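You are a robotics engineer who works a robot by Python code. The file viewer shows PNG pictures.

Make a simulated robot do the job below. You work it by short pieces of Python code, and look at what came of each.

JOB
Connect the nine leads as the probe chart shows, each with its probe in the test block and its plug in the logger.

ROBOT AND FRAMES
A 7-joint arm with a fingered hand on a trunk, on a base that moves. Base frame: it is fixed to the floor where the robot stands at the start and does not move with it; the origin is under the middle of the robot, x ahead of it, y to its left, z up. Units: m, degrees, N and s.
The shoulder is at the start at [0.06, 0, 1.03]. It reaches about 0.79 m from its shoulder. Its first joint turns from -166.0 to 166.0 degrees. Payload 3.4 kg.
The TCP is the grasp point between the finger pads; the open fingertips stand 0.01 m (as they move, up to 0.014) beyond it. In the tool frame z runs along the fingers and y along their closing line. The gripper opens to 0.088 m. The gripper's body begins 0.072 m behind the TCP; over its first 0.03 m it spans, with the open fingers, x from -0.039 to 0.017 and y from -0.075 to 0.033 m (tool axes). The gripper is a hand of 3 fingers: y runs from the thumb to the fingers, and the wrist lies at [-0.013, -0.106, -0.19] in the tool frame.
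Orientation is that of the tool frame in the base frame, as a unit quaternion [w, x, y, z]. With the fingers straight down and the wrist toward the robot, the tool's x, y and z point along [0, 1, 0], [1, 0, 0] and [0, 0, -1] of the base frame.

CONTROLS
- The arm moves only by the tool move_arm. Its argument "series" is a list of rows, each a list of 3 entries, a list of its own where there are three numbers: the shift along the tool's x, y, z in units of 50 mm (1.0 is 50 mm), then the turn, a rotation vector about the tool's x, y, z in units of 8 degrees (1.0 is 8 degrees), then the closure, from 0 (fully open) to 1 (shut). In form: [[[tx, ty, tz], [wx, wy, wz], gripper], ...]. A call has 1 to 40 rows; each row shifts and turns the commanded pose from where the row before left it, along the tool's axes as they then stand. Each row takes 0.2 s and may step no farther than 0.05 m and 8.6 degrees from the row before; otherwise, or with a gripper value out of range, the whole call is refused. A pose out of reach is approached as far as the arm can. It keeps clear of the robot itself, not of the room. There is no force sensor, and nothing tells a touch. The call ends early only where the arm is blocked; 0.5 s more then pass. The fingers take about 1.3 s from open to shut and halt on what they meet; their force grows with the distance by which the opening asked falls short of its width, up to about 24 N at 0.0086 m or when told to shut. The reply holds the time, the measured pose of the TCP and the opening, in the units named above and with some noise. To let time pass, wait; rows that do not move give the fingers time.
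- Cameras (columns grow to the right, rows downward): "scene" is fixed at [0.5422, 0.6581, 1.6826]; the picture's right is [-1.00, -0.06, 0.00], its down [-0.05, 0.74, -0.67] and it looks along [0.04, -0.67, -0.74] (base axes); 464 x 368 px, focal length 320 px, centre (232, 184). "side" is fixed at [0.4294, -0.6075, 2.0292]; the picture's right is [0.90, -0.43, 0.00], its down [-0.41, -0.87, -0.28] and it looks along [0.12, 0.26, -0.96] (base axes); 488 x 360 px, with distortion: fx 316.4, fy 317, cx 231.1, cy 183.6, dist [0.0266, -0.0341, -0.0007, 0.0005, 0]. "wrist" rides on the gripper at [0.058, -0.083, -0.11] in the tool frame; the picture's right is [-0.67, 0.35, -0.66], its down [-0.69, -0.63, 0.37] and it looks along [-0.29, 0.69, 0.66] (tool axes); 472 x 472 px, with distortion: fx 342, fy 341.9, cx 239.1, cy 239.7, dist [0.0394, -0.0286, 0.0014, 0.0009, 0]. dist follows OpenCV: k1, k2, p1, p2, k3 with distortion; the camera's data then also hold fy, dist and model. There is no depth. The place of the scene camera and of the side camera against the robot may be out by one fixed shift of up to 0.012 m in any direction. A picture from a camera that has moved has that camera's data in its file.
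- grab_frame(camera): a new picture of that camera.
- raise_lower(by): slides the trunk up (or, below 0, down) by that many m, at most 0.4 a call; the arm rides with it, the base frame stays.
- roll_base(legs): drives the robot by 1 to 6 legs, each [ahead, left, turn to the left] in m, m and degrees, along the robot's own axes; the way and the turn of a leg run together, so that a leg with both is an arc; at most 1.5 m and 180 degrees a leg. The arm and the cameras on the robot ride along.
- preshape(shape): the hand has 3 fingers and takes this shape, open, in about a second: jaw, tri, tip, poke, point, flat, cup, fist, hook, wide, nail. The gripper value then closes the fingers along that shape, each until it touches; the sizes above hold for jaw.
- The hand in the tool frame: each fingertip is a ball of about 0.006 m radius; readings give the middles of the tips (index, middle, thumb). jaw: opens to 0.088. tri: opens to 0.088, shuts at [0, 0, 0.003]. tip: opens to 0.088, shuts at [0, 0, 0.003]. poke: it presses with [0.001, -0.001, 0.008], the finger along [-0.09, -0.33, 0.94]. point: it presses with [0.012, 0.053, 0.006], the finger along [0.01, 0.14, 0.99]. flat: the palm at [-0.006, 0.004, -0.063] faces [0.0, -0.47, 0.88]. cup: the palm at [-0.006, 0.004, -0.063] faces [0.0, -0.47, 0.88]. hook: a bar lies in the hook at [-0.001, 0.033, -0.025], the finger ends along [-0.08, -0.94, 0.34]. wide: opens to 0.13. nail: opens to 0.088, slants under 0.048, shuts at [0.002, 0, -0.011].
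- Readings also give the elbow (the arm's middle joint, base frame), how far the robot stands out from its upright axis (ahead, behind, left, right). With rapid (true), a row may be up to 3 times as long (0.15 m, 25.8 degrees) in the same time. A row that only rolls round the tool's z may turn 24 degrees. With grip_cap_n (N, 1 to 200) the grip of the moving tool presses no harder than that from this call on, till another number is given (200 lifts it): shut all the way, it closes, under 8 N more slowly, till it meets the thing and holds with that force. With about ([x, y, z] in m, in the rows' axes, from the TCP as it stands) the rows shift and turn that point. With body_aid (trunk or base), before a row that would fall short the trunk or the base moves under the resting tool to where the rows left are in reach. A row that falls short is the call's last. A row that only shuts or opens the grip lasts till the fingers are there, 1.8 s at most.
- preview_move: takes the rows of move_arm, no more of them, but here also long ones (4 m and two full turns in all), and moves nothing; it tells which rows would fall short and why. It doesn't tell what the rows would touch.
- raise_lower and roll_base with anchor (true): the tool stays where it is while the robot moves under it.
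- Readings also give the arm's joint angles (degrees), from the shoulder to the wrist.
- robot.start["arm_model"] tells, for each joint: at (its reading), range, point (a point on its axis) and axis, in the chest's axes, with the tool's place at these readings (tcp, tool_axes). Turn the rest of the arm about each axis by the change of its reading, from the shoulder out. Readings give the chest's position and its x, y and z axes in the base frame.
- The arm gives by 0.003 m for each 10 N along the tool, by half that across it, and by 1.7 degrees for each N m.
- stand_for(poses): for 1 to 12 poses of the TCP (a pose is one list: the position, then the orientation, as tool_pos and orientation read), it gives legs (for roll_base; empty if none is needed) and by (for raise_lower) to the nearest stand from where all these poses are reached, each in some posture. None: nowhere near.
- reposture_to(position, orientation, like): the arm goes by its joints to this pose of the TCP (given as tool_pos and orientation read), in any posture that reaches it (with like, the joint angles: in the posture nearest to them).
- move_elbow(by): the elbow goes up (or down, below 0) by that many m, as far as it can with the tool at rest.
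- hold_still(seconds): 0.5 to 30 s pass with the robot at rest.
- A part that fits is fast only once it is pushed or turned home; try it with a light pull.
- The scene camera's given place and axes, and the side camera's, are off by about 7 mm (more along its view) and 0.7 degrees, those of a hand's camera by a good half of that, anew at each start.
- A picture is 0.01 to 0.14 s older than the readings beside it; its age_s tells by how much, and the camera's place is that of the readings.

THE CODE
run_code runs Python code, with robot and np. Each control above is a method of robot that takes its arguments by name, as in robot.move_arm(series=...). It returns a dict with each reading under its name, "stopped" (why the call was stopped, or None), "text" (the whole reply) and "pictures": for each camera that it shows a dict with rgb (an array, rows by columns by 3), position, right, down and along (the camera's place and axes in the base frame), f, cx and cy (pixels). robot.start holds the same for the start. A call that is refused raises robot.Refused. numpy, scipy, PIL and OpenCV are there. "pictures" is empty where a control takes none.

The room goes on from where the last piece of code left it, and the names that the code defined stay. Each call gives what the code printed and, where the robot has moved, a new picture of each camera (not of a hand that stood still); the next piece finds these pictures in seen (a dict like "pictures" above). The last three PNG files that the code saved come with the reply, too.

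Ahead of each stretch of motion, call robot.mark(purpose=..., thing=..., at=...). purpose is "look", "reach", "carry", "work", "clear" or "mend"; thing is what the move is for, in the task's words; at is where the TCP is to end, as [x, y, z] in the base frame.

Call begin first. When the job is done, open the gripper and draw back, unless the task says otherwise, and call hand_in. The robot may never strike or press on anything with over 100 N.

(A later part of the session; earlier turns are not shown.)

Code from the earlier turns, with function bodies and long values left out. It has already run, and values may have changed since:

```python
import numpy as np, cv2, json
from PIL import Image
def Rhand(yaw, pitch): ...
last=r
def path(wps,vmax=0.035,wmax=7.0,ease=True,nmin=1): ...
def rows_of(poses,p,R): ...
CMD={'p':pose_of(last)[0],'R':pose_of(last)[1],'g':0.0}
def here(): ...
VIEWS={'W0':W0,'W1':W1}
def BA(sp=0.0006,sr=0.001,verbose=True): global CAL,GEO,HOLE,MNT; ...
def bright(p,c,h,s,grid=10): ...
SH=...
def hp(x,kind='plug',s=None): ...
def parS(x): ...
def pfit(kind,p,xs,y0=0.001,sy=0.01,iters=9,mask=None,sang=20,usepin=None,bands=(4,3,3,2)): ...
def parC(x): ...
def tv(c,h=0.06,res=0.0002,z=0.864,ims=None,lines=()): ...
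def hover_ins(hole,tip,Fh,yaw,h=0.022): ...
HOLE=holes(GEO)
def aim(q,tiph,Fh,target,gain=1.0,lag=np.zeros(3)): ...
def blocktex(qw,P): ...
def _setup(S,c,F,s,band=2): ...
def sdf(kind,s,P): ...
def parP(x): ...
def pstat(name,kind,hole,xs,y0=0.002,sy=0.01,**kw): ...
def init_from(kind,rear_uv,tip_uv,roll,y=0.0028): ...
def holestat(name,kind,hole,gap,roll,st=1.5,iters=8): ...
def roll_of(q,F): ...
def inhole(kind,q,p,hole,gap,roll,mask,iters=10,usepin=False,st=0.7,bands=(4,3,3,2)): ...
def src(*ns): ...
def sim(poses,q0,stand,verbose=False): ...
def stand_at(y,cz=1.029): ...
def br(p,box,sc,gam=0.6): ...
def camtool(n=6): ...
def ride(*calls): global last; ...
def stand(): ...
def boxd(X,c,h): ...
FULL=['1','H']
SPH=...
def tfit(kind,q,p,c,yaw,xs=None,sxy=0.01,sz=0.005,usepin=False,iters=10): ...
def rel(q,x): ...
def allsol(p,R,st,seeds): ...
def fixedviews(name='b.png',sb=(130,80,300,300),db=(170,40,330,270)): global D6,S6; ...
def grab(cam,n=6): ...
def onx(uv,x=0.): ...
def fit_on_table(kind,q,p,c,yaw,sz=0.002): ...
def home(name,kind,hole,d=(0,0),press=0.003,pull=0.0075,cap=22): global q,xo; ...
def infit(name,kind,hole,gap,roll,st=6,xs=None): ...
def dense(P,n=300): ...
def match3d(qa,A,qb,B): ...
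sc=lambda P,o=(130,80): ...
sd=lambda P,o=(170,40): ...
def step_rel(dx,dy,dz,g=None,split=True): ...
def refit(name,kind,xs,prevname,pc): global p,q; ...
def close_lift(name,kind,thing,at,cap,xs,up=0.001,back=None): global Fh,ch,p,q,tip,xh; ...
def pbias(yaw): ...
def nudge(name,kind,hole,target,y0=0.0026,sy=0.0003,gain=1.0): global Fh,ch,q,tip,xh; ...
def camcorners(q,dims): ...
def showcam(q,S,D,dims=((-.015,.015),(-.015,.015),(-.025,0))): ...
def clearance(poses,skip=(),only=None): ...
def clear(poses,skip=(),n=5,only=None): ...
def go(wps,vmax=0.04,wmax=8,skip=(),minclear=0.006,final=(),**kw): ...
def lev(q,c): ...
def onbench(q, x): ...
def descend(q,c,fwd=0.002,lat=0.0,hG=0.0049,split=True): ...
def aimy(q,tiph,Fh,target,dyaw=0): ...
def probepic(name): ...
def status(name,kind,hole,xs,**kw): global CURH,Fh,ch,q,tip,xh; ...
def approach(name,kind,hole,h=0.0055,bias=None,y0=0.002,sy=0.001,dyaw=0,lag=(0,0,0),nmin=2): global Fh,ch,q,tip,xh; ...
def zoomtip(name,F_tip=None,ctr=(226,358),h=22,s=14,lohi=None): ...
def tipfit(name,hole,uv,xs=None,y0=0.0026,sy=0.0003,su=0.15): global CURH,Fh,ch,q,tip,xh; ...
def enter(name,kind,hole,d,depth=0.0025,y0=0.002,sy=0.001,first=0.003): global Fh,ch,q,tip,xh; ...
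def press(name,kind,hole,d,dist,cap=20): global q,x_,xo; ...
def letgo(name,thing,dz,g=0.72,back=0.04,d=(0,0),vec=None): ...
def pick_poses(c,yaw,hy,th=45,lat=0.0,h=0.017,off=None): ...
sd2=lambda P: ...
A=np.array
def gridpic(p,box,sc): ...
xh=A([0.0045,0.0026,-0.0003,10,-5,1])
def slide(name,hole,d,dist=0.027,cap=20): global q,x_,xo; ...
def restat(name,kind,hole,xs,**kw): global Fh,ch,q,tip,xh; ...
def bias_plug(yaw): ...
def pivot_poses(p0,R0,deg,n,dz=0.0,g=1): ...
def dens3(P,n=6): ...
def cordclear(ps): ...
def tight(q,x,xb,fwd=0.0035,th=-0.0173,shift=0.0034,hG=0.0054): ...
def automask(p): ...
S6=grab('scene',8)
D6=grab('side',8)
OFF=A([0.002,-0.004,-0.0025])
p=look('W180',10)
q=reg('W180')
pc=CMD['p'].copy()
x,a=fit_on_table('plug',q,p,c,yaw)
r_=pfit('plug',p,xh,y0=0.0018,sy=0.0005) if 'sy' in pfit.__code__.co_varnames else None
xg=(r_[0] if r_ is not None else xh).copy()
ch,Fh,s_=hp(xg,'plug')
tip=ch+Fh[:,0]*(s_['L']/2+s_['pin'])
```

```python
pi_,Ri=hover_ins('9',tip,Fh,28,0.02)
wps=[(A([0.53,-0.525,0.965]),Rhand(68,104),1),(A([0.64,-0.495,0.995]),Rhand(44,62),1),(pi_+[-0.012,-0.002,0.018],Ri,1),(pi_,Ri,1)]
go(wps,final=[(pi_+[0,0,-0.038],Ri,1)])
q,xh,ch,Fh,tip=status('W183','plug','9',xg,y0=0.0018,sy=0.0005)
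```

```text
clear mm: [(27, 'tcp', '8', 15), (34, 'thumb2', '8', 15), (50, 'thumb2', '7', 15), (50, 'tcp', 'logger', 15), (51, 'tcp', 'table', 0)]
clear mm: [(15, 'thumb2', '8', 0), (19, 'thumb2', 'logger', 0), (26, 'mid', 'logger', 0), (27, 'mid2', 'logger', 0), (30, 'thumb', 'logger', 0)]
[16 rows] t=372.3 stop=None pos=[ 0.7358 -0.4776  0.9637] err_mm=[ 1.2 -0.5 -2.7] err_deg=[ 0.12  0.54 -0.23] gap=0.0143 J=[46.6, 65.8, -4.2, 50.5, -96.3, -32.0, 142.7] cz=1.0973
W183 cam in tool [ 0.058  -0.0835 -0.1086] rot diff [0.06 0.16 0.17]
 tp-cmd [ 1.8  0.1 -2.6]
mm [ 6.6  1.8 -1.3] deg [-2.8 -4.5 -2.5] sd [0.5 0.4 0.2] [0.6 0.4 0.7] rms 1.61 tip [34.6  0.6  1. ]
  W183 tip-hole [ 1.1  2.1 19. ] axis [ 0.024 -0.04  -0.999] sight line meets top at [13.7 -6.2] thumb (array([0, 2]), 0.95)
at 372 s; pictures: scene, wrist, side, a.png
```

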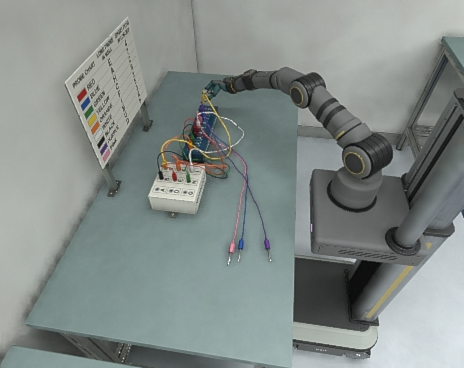

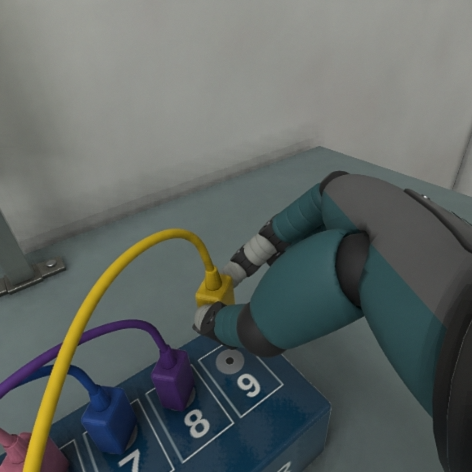

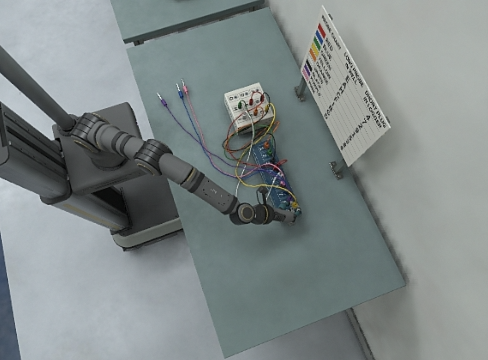

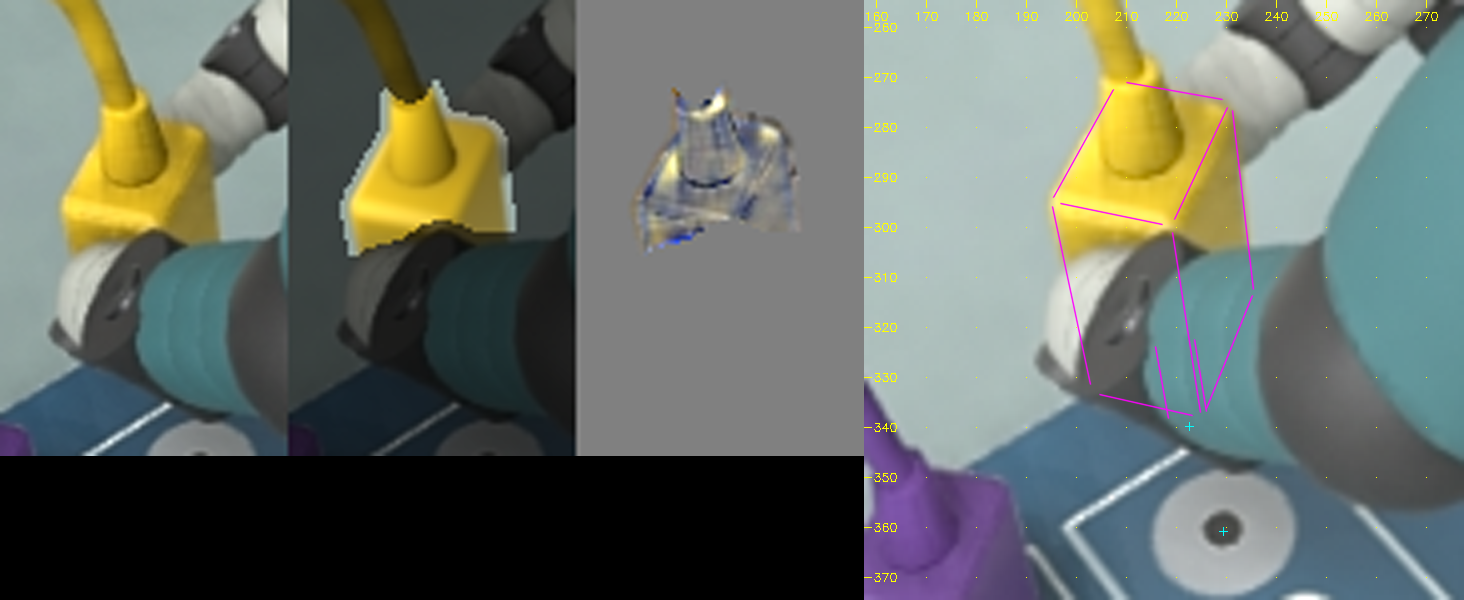

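```python
approach('W184','plug','9',h=0.005,bias=bias_plug(28),y0=0.0018,sy=0.0005); print(bias_plug(28))
```

```text
[2 rows] t=373.2 stop=None pos=[ 0.7353 -0.4797  0.9509] err_mm=[ 1.7  0.6 -1.7] err_deg=[ 0.09  0.42 -0.21] gap=0.0143 J=[46.0, 69.6, -7.1, 45.1, -99.7, -34.4, 150.0] cz=1.0973
W184 cam in tool [ 0.0576 -0.0812 -0.1095] rot diff [0.01 0.04 0.11]
 tp-cmd [ 1.5 -0.7 -2. ]
mm [ 6.1  1.8 -1.3] deg [-2.1 -3.2 -0.7] sd [0.5 0.4 0.2] [0.6 0.5 0.8] rms 1.56 tip [34.1  1.5  0.2]
  W184 tip-hole [ 0.1 -0.7  6.2] axis [ 0.037 -0.016 -0.999] sight line meets top at [ 4.  -3.1] thumb (array([0, 2]), 0.95)
[-0.0007  0.0004  0.    ]
at 373 s; pictures: scene, wrist, side, a.png
```

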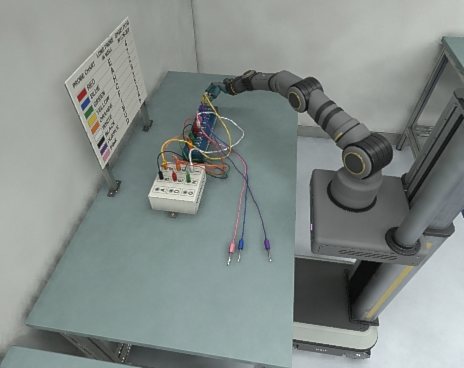

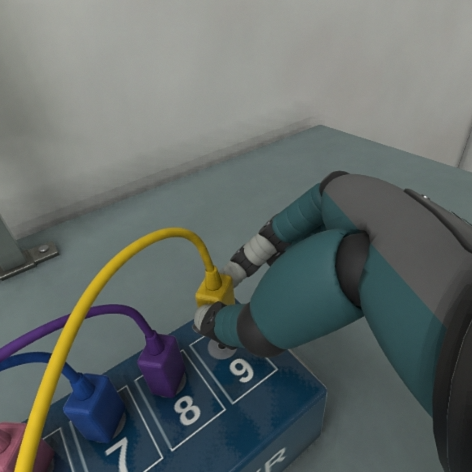

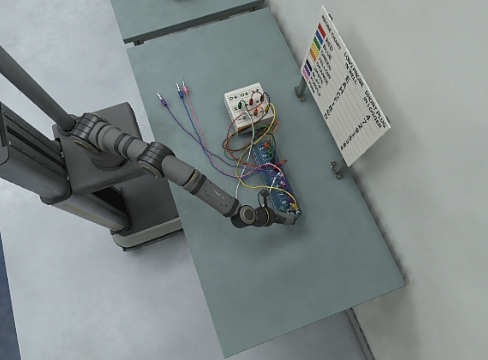

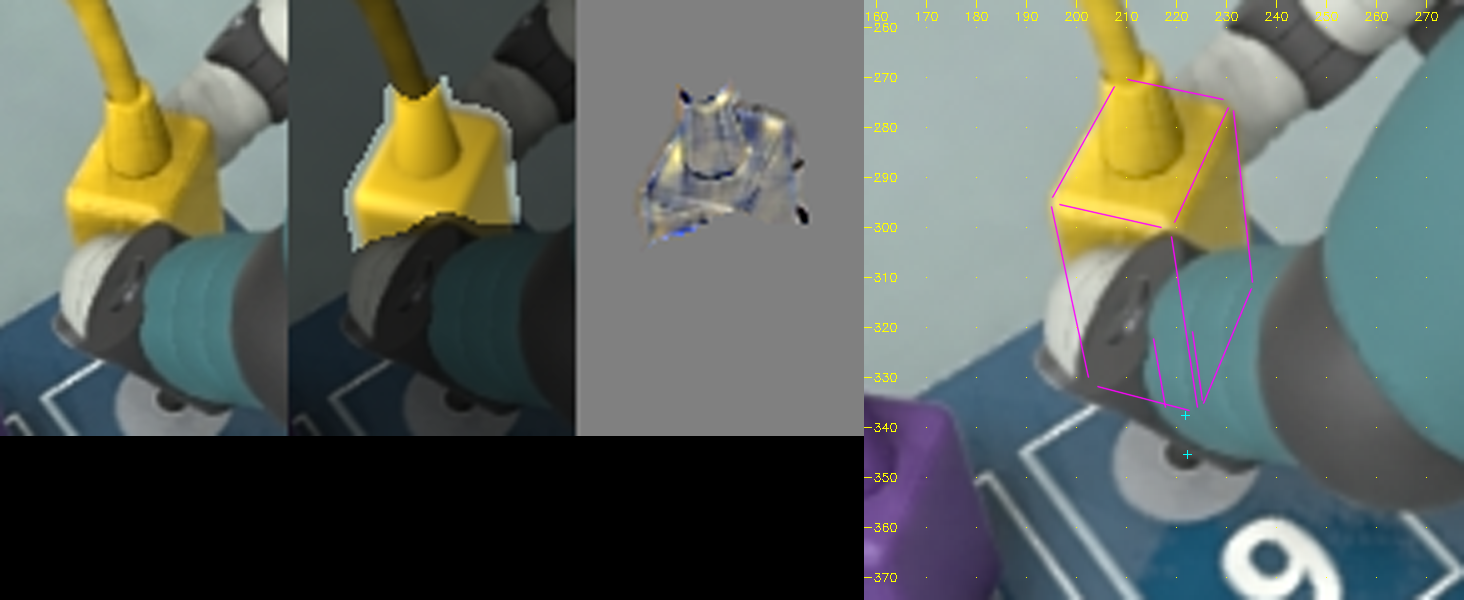

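```python
robot.mark(purpose='work',thing='yellow lead plug',at=list(CMD['p']+[0,0,-0.024]))
enter('W185','plug','9',(-0.0003,0.0009),depth=0.004,y0=0.0018,sy=0.0005)
```

```text
[3 rows] t=374.4 stop=None pos=[ 0.7332 -0.4804  0.9402] err_mm=[-0.1 -1.  -2.2] err_deg=[ 0.17  0.32 -0.32] gap=0.0158 J=[46.4, 70.5, -6.3, 45.5, -98.4, -33.8, 147.7] cz=1.0973
W185 cam in tool [ 0.0577 -0.0832 -0.1102] rot diff [0.19 0.06 0.02]
 tp-cmd [ 0.2 -1.2 -2.1]
mm [ 5.2  1.8 -1.7] deg [-1.6 -2.5 -2.5] sd [0.5 0.4 0.2] [0.5 0.4 0.7] rms 1.52 tip [33.2  0.6 -0.5]
  W185 tip-hole [-1.3  0.7 -3.2] axis [ 0.036  0.015 -0.999] sight line meets top at [-3.4  2. ] thumb (array([-1,  0]), 0.95)
at 374 s; pictures: scene, wrist, side, a.png
```

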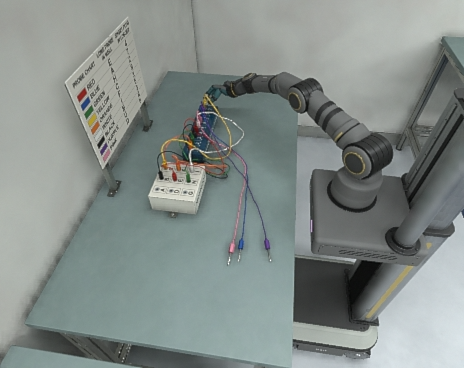

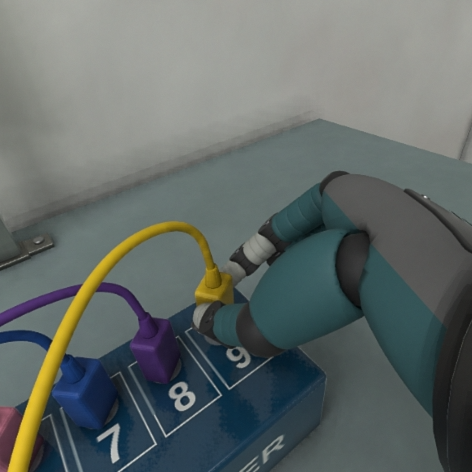

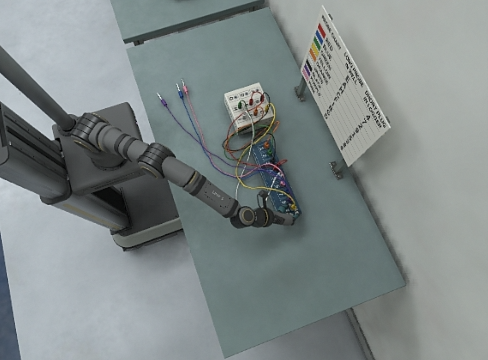

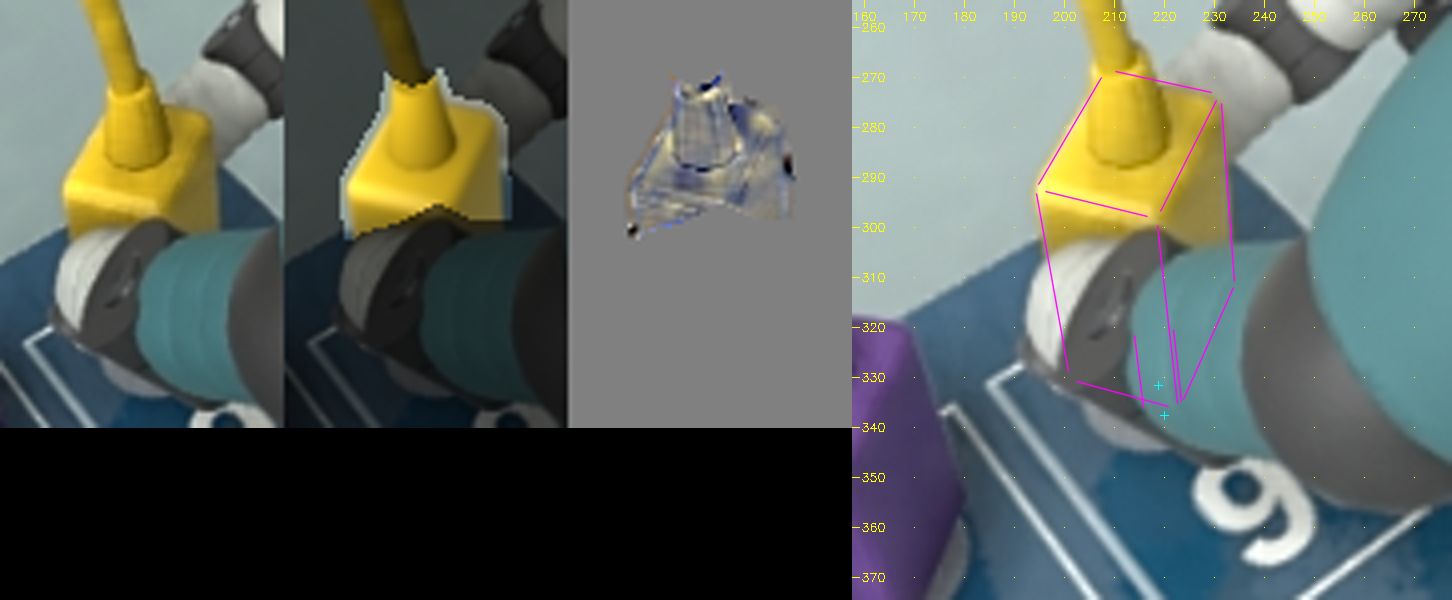

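```python
for k,h in [('W159','6'),('W160','6'),('W167','7'),('W168','7'),('W175','8'),('W176','8'),('W184','9'),('W185','9')]:
    print('--',k, 'tp-cmd',((CAL[k]['tp']-VIEWS[k]['cmd'][0])*1000).round(1))
    r1=pstat(k,'plug',h,A([0.005,0.0018,-0.001,-2,-4,-2.]),y0=0.0018,sy=0.0005)
    r2=pstat(k,'plug',h,r1[0],y0=0.0018,sy=0.01)
ims=[bright(VIEWS[k],(220,315),45,5) for k in ['W167','W168','W175','W176','W184','W185']]
Image.fromarray(np.vstack([np.hstack(ims[0::2]),np.hstack(ims[1::2])])).save('a.png')
```

```text
-- W159 tp-cmd [ 2.2 -2.3 -3. ]
mm [ 2.7  1.7 -0.9] deg [-3.5 -7.4  0.6] sd [0.5 0.4 0.2] [0.6 0.5 0.7] rms 1.39 tip [30.5  2.1  2.7]
  W159 tip-hole [-2.  -0.2  4.5] axis [-0.029 -0.001 -1.   ] sight line meets top at [ 1.  -0.9] thumb (array([0, 1]), 0.92)
mm [ 2.2  1.2 -0.7] deg [-3.6 -7.6  0.5] sd [0.7 0.6 0.3] [0.6 0.5 0.7] rms 1.39 tip [30.   1.6  3. ]
  W159 tip-hole [-2.6 -0.1  5. ] axis [-0.034 -0.002 -0.999] sight line meets top at [ 0.6 -0.9] thumb (array([0, 1]), 0.92)
-- W160 tp-cmd [ 2.  -2.6 -2.4]
mm [ 1.9  1.4 -1.1] deg [-1.2 -7.   0.9] sd [0.5 0.4 0.2] [0.6 0.5 0.7] rms 1.42 tip [29.7  1.9  2.3]
  W160 tip-hole [-1.2  0.1 -2.6] axis [-0.023  0.003 -1.   ] sight line meets top at [-2.9  0.5] thumb (array([ 12, -19]), 0.65)
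mm [ 0.7  0.6 -0.6] deg [-1.5 -7.3  0.8] sd [0.7 0.6 0.3] [0.6 0.5 0.7] rms 1.42 tip [28.6  1.   2.9]
  W160 tip-hole [-2.4  0.3 -1.5] axis [-0.028  0.001 -1.   ] sight line meets top at [-3.4  0.5] thumb (array([ 12, -19]), 0.65)
-- W167 tp-cmd [ 2.3 -4.4 -3. ]
mm [ 4.5  1.6 -0.1] deg [-2.5 -7.1 -0.7] sd [0.4 0.3 0.2] [0.6 0.4 0.6] rms 1.25 tip [32.4  1.4  3.4]
  W167 tip-hole [-0.5  1.   4.1] axis [-0.005 -0.    -1.   ] sight line meets top at [2.3 0.1] thumb (array([-1,  4]), 0.96)
mm [4.2 1.3 0.1] deg [-2.7 -7.2 -0.9] sd [0.5 0.5 0.3] [0.6 0.4 0.6] rms 1.24 tip [32.   1.   3.6]
  W167 tip-hole [-0.9  1.2  4.4] axis [-0.008  0.002 -1.   ] sight line meets top at [2.1 0.2] thumb (array([-1,  4]), 0.96)
-- W168 tp-cmd [ 1.5 -3.7 -1.4]
mm [ 4.4  1.7 -0. ] deg [-2.6 -7.9  0.1] sd [0.4 0.3 0.2] [0.7 0.5 0.6] rms 1.31 tip [32.1  1.9  3.8]
  W168 tip-hole [-1.6  0.5 -2.2] axis [-0.009 -0.018 -1.   ] sight line meets top at [-3.2  1. ] thumb (array([-1,  4]), 0.95)
mm [4.3 1.7 0. ] deg [-2.6 -7.9  0. ] sd [0.5 0.5 0.3] [0.7 0.5 0.6] rms 1.31 tip [32.1  1.8  3.9]
  W168 tip-hole [-1.7  0.5 -2.2] axis [-0.009 -0.018 -1.   ] sight line meets top at [-3.2  1. ] thumb (array([-1,  4]), 0.95)
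-- W175 tp-cmd [ 1.5 -2.7 -2. ]
mm [ 5.6  1.6 -1.5] deg [-1.4 -7.3 -2.4] sd [0.4 0.4 0.2] [0.7 0.5 0.6] rms 1.12 tip [33.4  0.5  2.1]
  W175 tip-hole [-1.3  0.   4.3] axis [ 0.003  0.001 -1.   ] sight line meets top at [ 1.7 -1.3] thumb (array([-1,  2]), 0.95)
mm [ 5.3  1.4 -1.4] deg [-1.6 -7.4 -2.6] sd [0.6 0.5 0.3] [0.7 0.5 0.7] rms 1.12 tip [33.1  0.2  2.3]
  W175 tip-hole [-1.6  0.2  4.5] axis [-0.001  0.003 -1.   ] sight line meets top at [ 1.5 -1.2] thumb (array([-1,  2]), 0.95)
-- W176 tp-cmd [ 1.9 -2.1 -0.9]
mm [ 5.4  1.7 -1.4] deg [-1.  -8.8 -2.7] sd [0.4 0.4 0.2] [0.7 0.5 0.6] rms 1.08 tip [33.1  0.4  2.9]
  W176 tip-hole [-1.   0.4 -2.7] axis [-0.021 -0.008 -1.   ] sight line meets top at [-2.9  1.3] thumb (array([-1,  2]), 0.95)
mm [ 5.1  1.4 -1.3] deg [-1.1 -8.9 -3. ] sd [0.6 0.5 0.3] [0.7 0.5 0.6] rms 1.08 tip [32.8 -0.   3.1]
  W176 tip-hole [-1.5  0.6 -2.4] axis [-0.025 -0.006 -1.   ] sight line meets top at [-3.1  1.4] thumb (array([-1,  2]), 0.95)
-- W184 tp-cmd [ 1.5 -0.7 -2. ]
mm [ 6.1  1.8 -1.3] deg [-2.3 -3.4 -1. ] sd [0.5 0.4 0.2] [0.6 0.5 0.8] rms 1.56 tip [34.1  1.3  0.3]
  W184 tip-hole [-0.1 -0.6  6.1] axis [ 0.033 -0.014 -0.999] sight line meets top at [ 3.8 -3. ] thumb (array([0, 2]), 0.95)
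mm [ 6.1  1.7 -1.3] deg [-2.2 -3.2 -0.8] sd [0.9 0.7 0.3] [0.6 0.5 0.8] rms 1.56 tip [34.1  1.4  0.2]
  W184 tip-hole [ 0.  -0.7  6.2] axis [ 0.037 -0.015 -0.999] sight line meets top at [ 3.9 -3. ] thumb (array([0, 2]), 0.95)
-- W185 tp-cmd [ 0.2 -1.2 -2.1]
mm [ 5.2  1.7 -1.7] deg [-1.6 -2.5 -2.5] sd [0.5 0.4 0.2] [0.5 0.4 0.7] rms 1.52 tip [33.2  0.5 -0.5]
  W185 tip-hole [-1.3  0.7 -3.2] axis [ 0.036  0.015 -0.999] sight line meets top at [-3.4  2. ] thumb (array([-1,  0]), 0.95)
mm [ 5.1  1.6 -1.7] deg [-1.7 -2.5 -2.5] sd [0.7 0.6 0.3] [0.5 0.4 0.7] rms 1.52 tip [33.1  0.4 -0.4]
  W185 tip-hole [-1.5  0.8 -3.1] axis [ 0.035  0.016 -0.999] sight line meets top at [-3.5  2. ] thumb (array([-1,  0]), 0.95)
at 374 s; pictures: a.png
```

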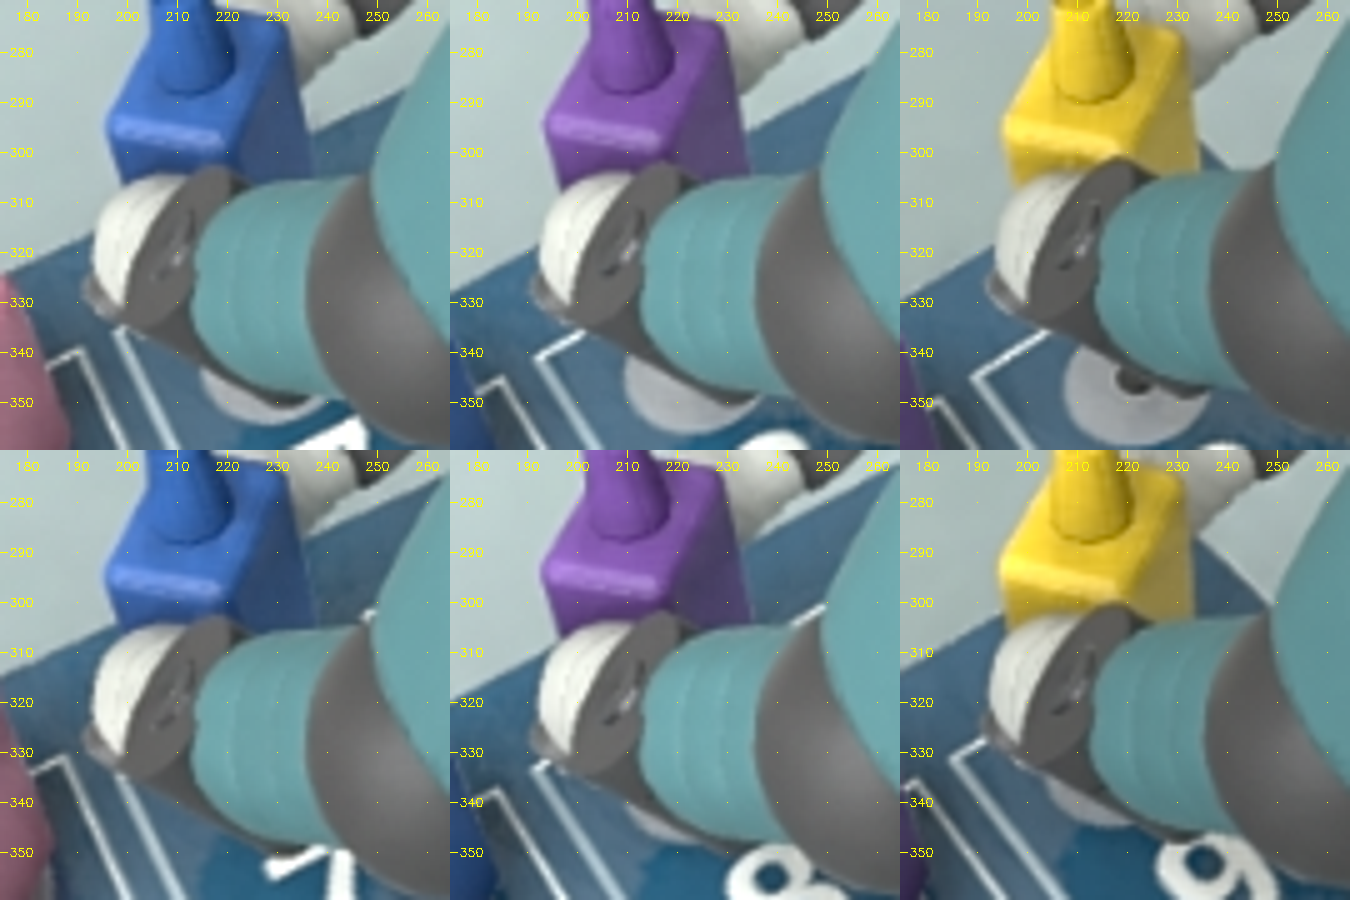

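```python
q=CAL['W185']; xo=A([0,0,0.003,roll_of(q,Fh),0,0.]); print(xo, SH['plug'])
press('W186','plug','9',(0.0025,0.0008),0.0175,cap=24)
```

```text
[   0.        0.        0.003  -150.8883    0.        0.    ] {'L': np.float64(0.028104807837703246), 'W': np.float64(0.01700862303820922), 'H': np.float64(0.013065338520262443), 'rho': np.float64(0.0024254936431273256), 'r0': np.float64(0.0038609536207341536), 'r1': np.float64(0.0023905360823042883), 'Lr': np.float64(0.010135460289054701), 'pin': 0.014, 'pr': 0.002}
[3 rows] t=375.6 stop=None pos=[ 0.7348 -0.4802  0.9291] err_mm=[-1.  -1.6  4.2] err_deg=[-0.12 -0.01 -0.35] gap=0.0135 J=[46.5, 73.2, -5.9, 43.1, -97.5, -33.4, 146.7] cz=1.0985
W186 cam in tool [ 0.0573 -0.082  -0.1086] rot diff [0.01 0.12 0.04]
 tp-cmd [-0.4 -2.5  3.5]
  try 0.8 1.5  try 0.8 1.5
 in hole: lateral [-0.1 -0.1] gap mm 0.8 +- 0.4 roll,tilt [-158.2    0.6    0.2] rms 1.5 centre in F0 [ 3.3  2.1 -2.2]
 thumb (array([-3, -6]), 0.93)
 free tilt: lat [-0.3  0. ] gap 0.5 ang [-157.9    1.1    1.1] sd [0.6 0.5 0.7] rms 1.5 centre off axis [ 0.1 -0.4] in F0 [ 3.7  2.2 -2.3]
at 376 s; pictures: scene, wrist, side, a.png
```

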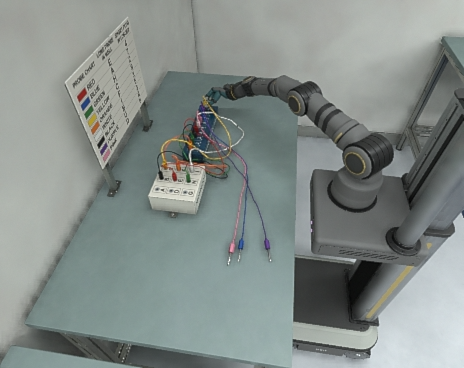

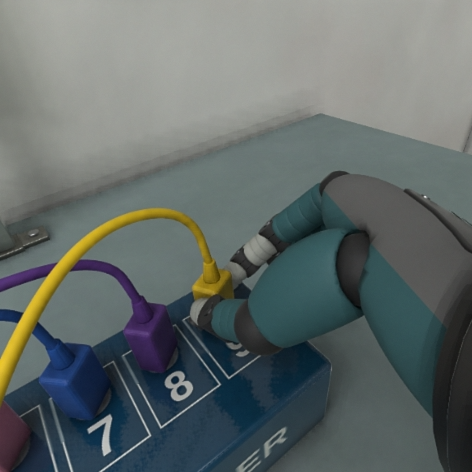

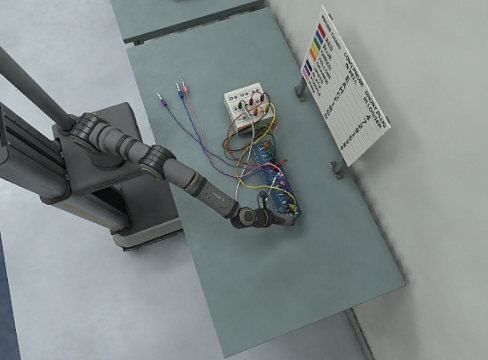

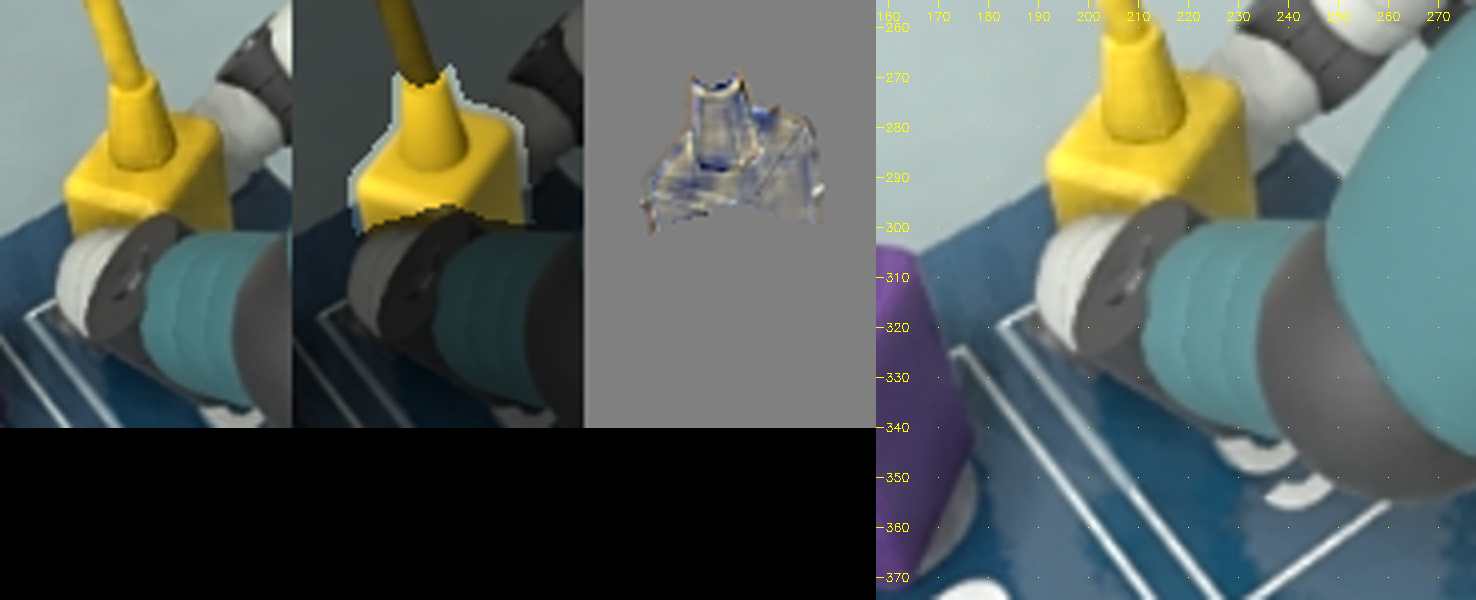

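```python
press('W187','plug','9',(0.0,0.0003),0.002,cap=24)
```

```text
[1 rows] t=376.2 stop=None pos=[ 0.7349 -0.4801  0.9288] err_mm=[-0.9 -1.8  5.9] err_deg=[-0.05 -0.1  -0.46] gap=0.0135 J=[46.5, 73.4, -5.9, 42.8, -97.5, -33.4, 146.7] cz=1.0985
W187 cam in tool [ 0.0572 -0.0822 -0.1086] rot diff [ 0.05  0.07 -0.09]
 tp-cmd [-0.3 -2.7  5.2]
  try 0.8 1.49  try 0.8 1.5
 in hole: lateral [-0.1 -0. ] gap mm 0.8 +- 0.4 roll,tilt [-158.     0.5   -0.1] rms 1.49 centre in F0 [ 3.1  2.  -2.1]
 thumb (array([-2, -6]), 0.94)
 free tilt: lat [-0.3  0.1] gap 0.7 ang [-157.8    0.8    0.4] sd [0.6 0.5 0.7] rms 1.49 centre off axis [-0.2 -0.2] in F0 [ 3.1  2.  -2.1]
at 376 s; pictures: scene, wrist, side, a.png
```

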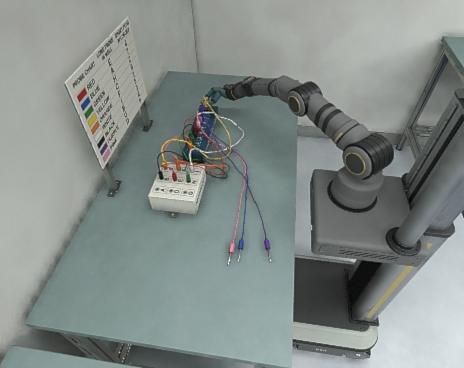

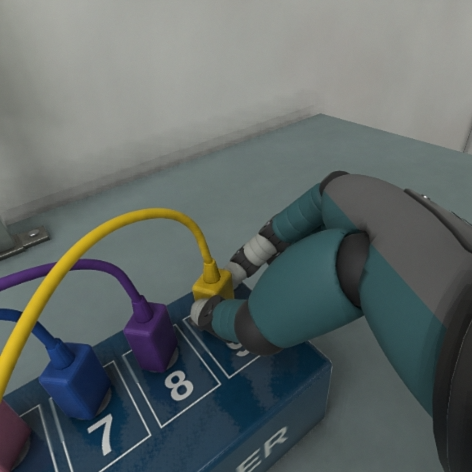

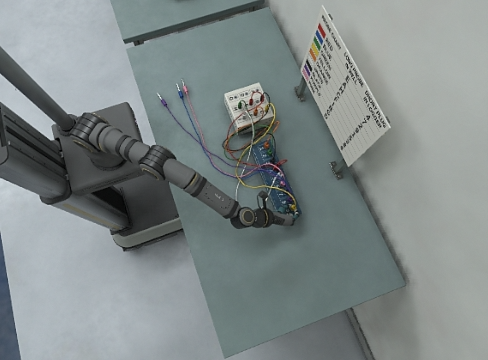

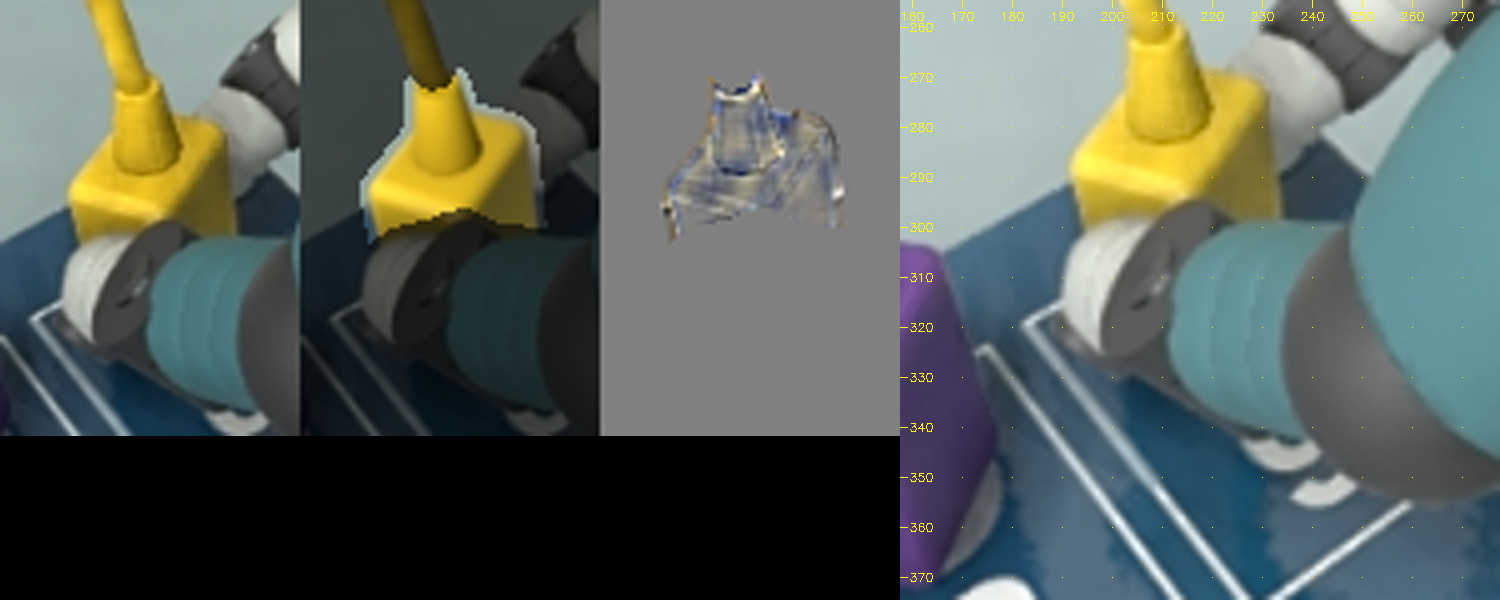

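```python
q=letgo('W188','yellow lead plug',0.0085,g=0.72,vec=(-0.028,-0.033,0.05),d=(0,-0.001))
x_,c_,F_=infit('W188','plug','9',0.0005,-158)
FULL.append('9')
infit('W188','plug','8',0.0005,-146)
fixedviews('b.png')
```

```text
[6 rows] t=378.5 stop=None pos=[ 0.7075 -0.5133  0.9778] err_mm=[-0.3 -1.  -3.6] err_deg=[ 0.09  0.42 -0.21] gap=0.0228 J=[48.9, 71.8, -12.5, 36.3, -102.8, -41.4, 158.0] cz=1.0977
W188 cam in tool [ 0.058  -0.0822 -0.1096] rot diff [0.05 0.13 0.08]
W188 reg 6 feats {'7k1': 0.07, '8k1': 0.1, '8k3': 0.06, '9k0': 0.16, '9k2': 0.3, '9k3': 0.16} d [0.  1.1 0.7] [ 0.01 -0.01 -0.01] sd [0.3 0.1 0.5] tp-cmd [ 0.2 -0.8 -3. ]
 free tilt: lat [-0.7  0.3] gap 0.9 ang [-155.9    0.5    1.3] sd [0.5 0.1 0.4] rms 1.54 centre off axis [-0.2  0.1] in F0 [ 55.4 -16.3 -37.2]
 free tilt: lat [-0.3  0.1] gap -0.0 ang [-144.7   -0.7    1.4] sd [0.7 0.2 0.5] rms 1.12 centre off axis [0.2 0.4] in F0 [ 56.6 -43.2 -54.9]
at 379 s; pictures: scene, wrist, side, b.png
```

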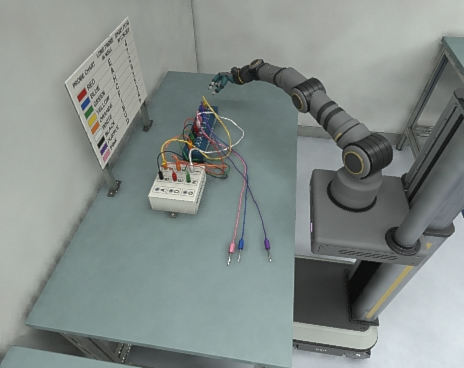

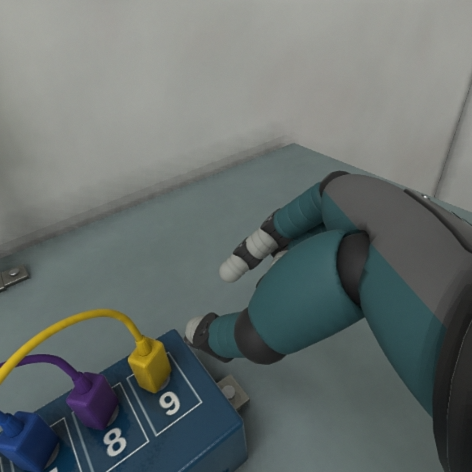

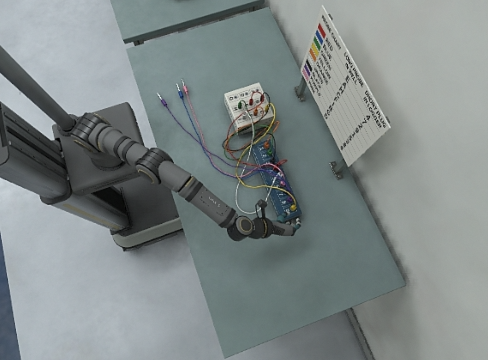

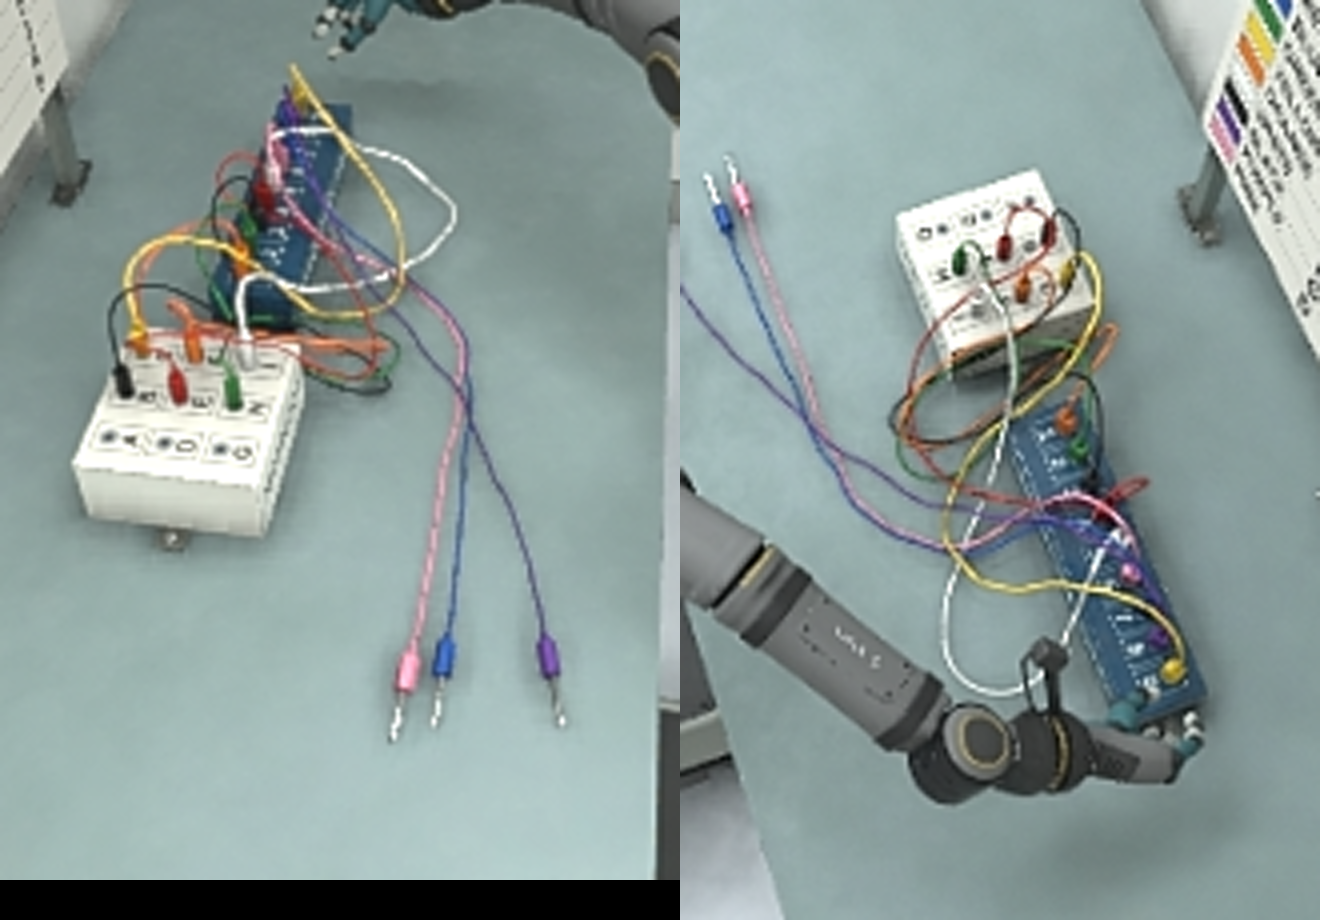

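```python
Image.fromarray(bright(VIEWS['W188'],(115,385),70,8)).save('a.png')
Image.fromarray(tv((0.53,0.15),0.085,0.00025,0.866,ims=(S6,D6))).save('b.png')
Image.fromarray(tv((0.62,-0.08),0.30,0.0007,0.864,ims=(S6,D6))).save('c.png')
```

```text
at 379 s; pictures: a.png, b.png, c.png
```

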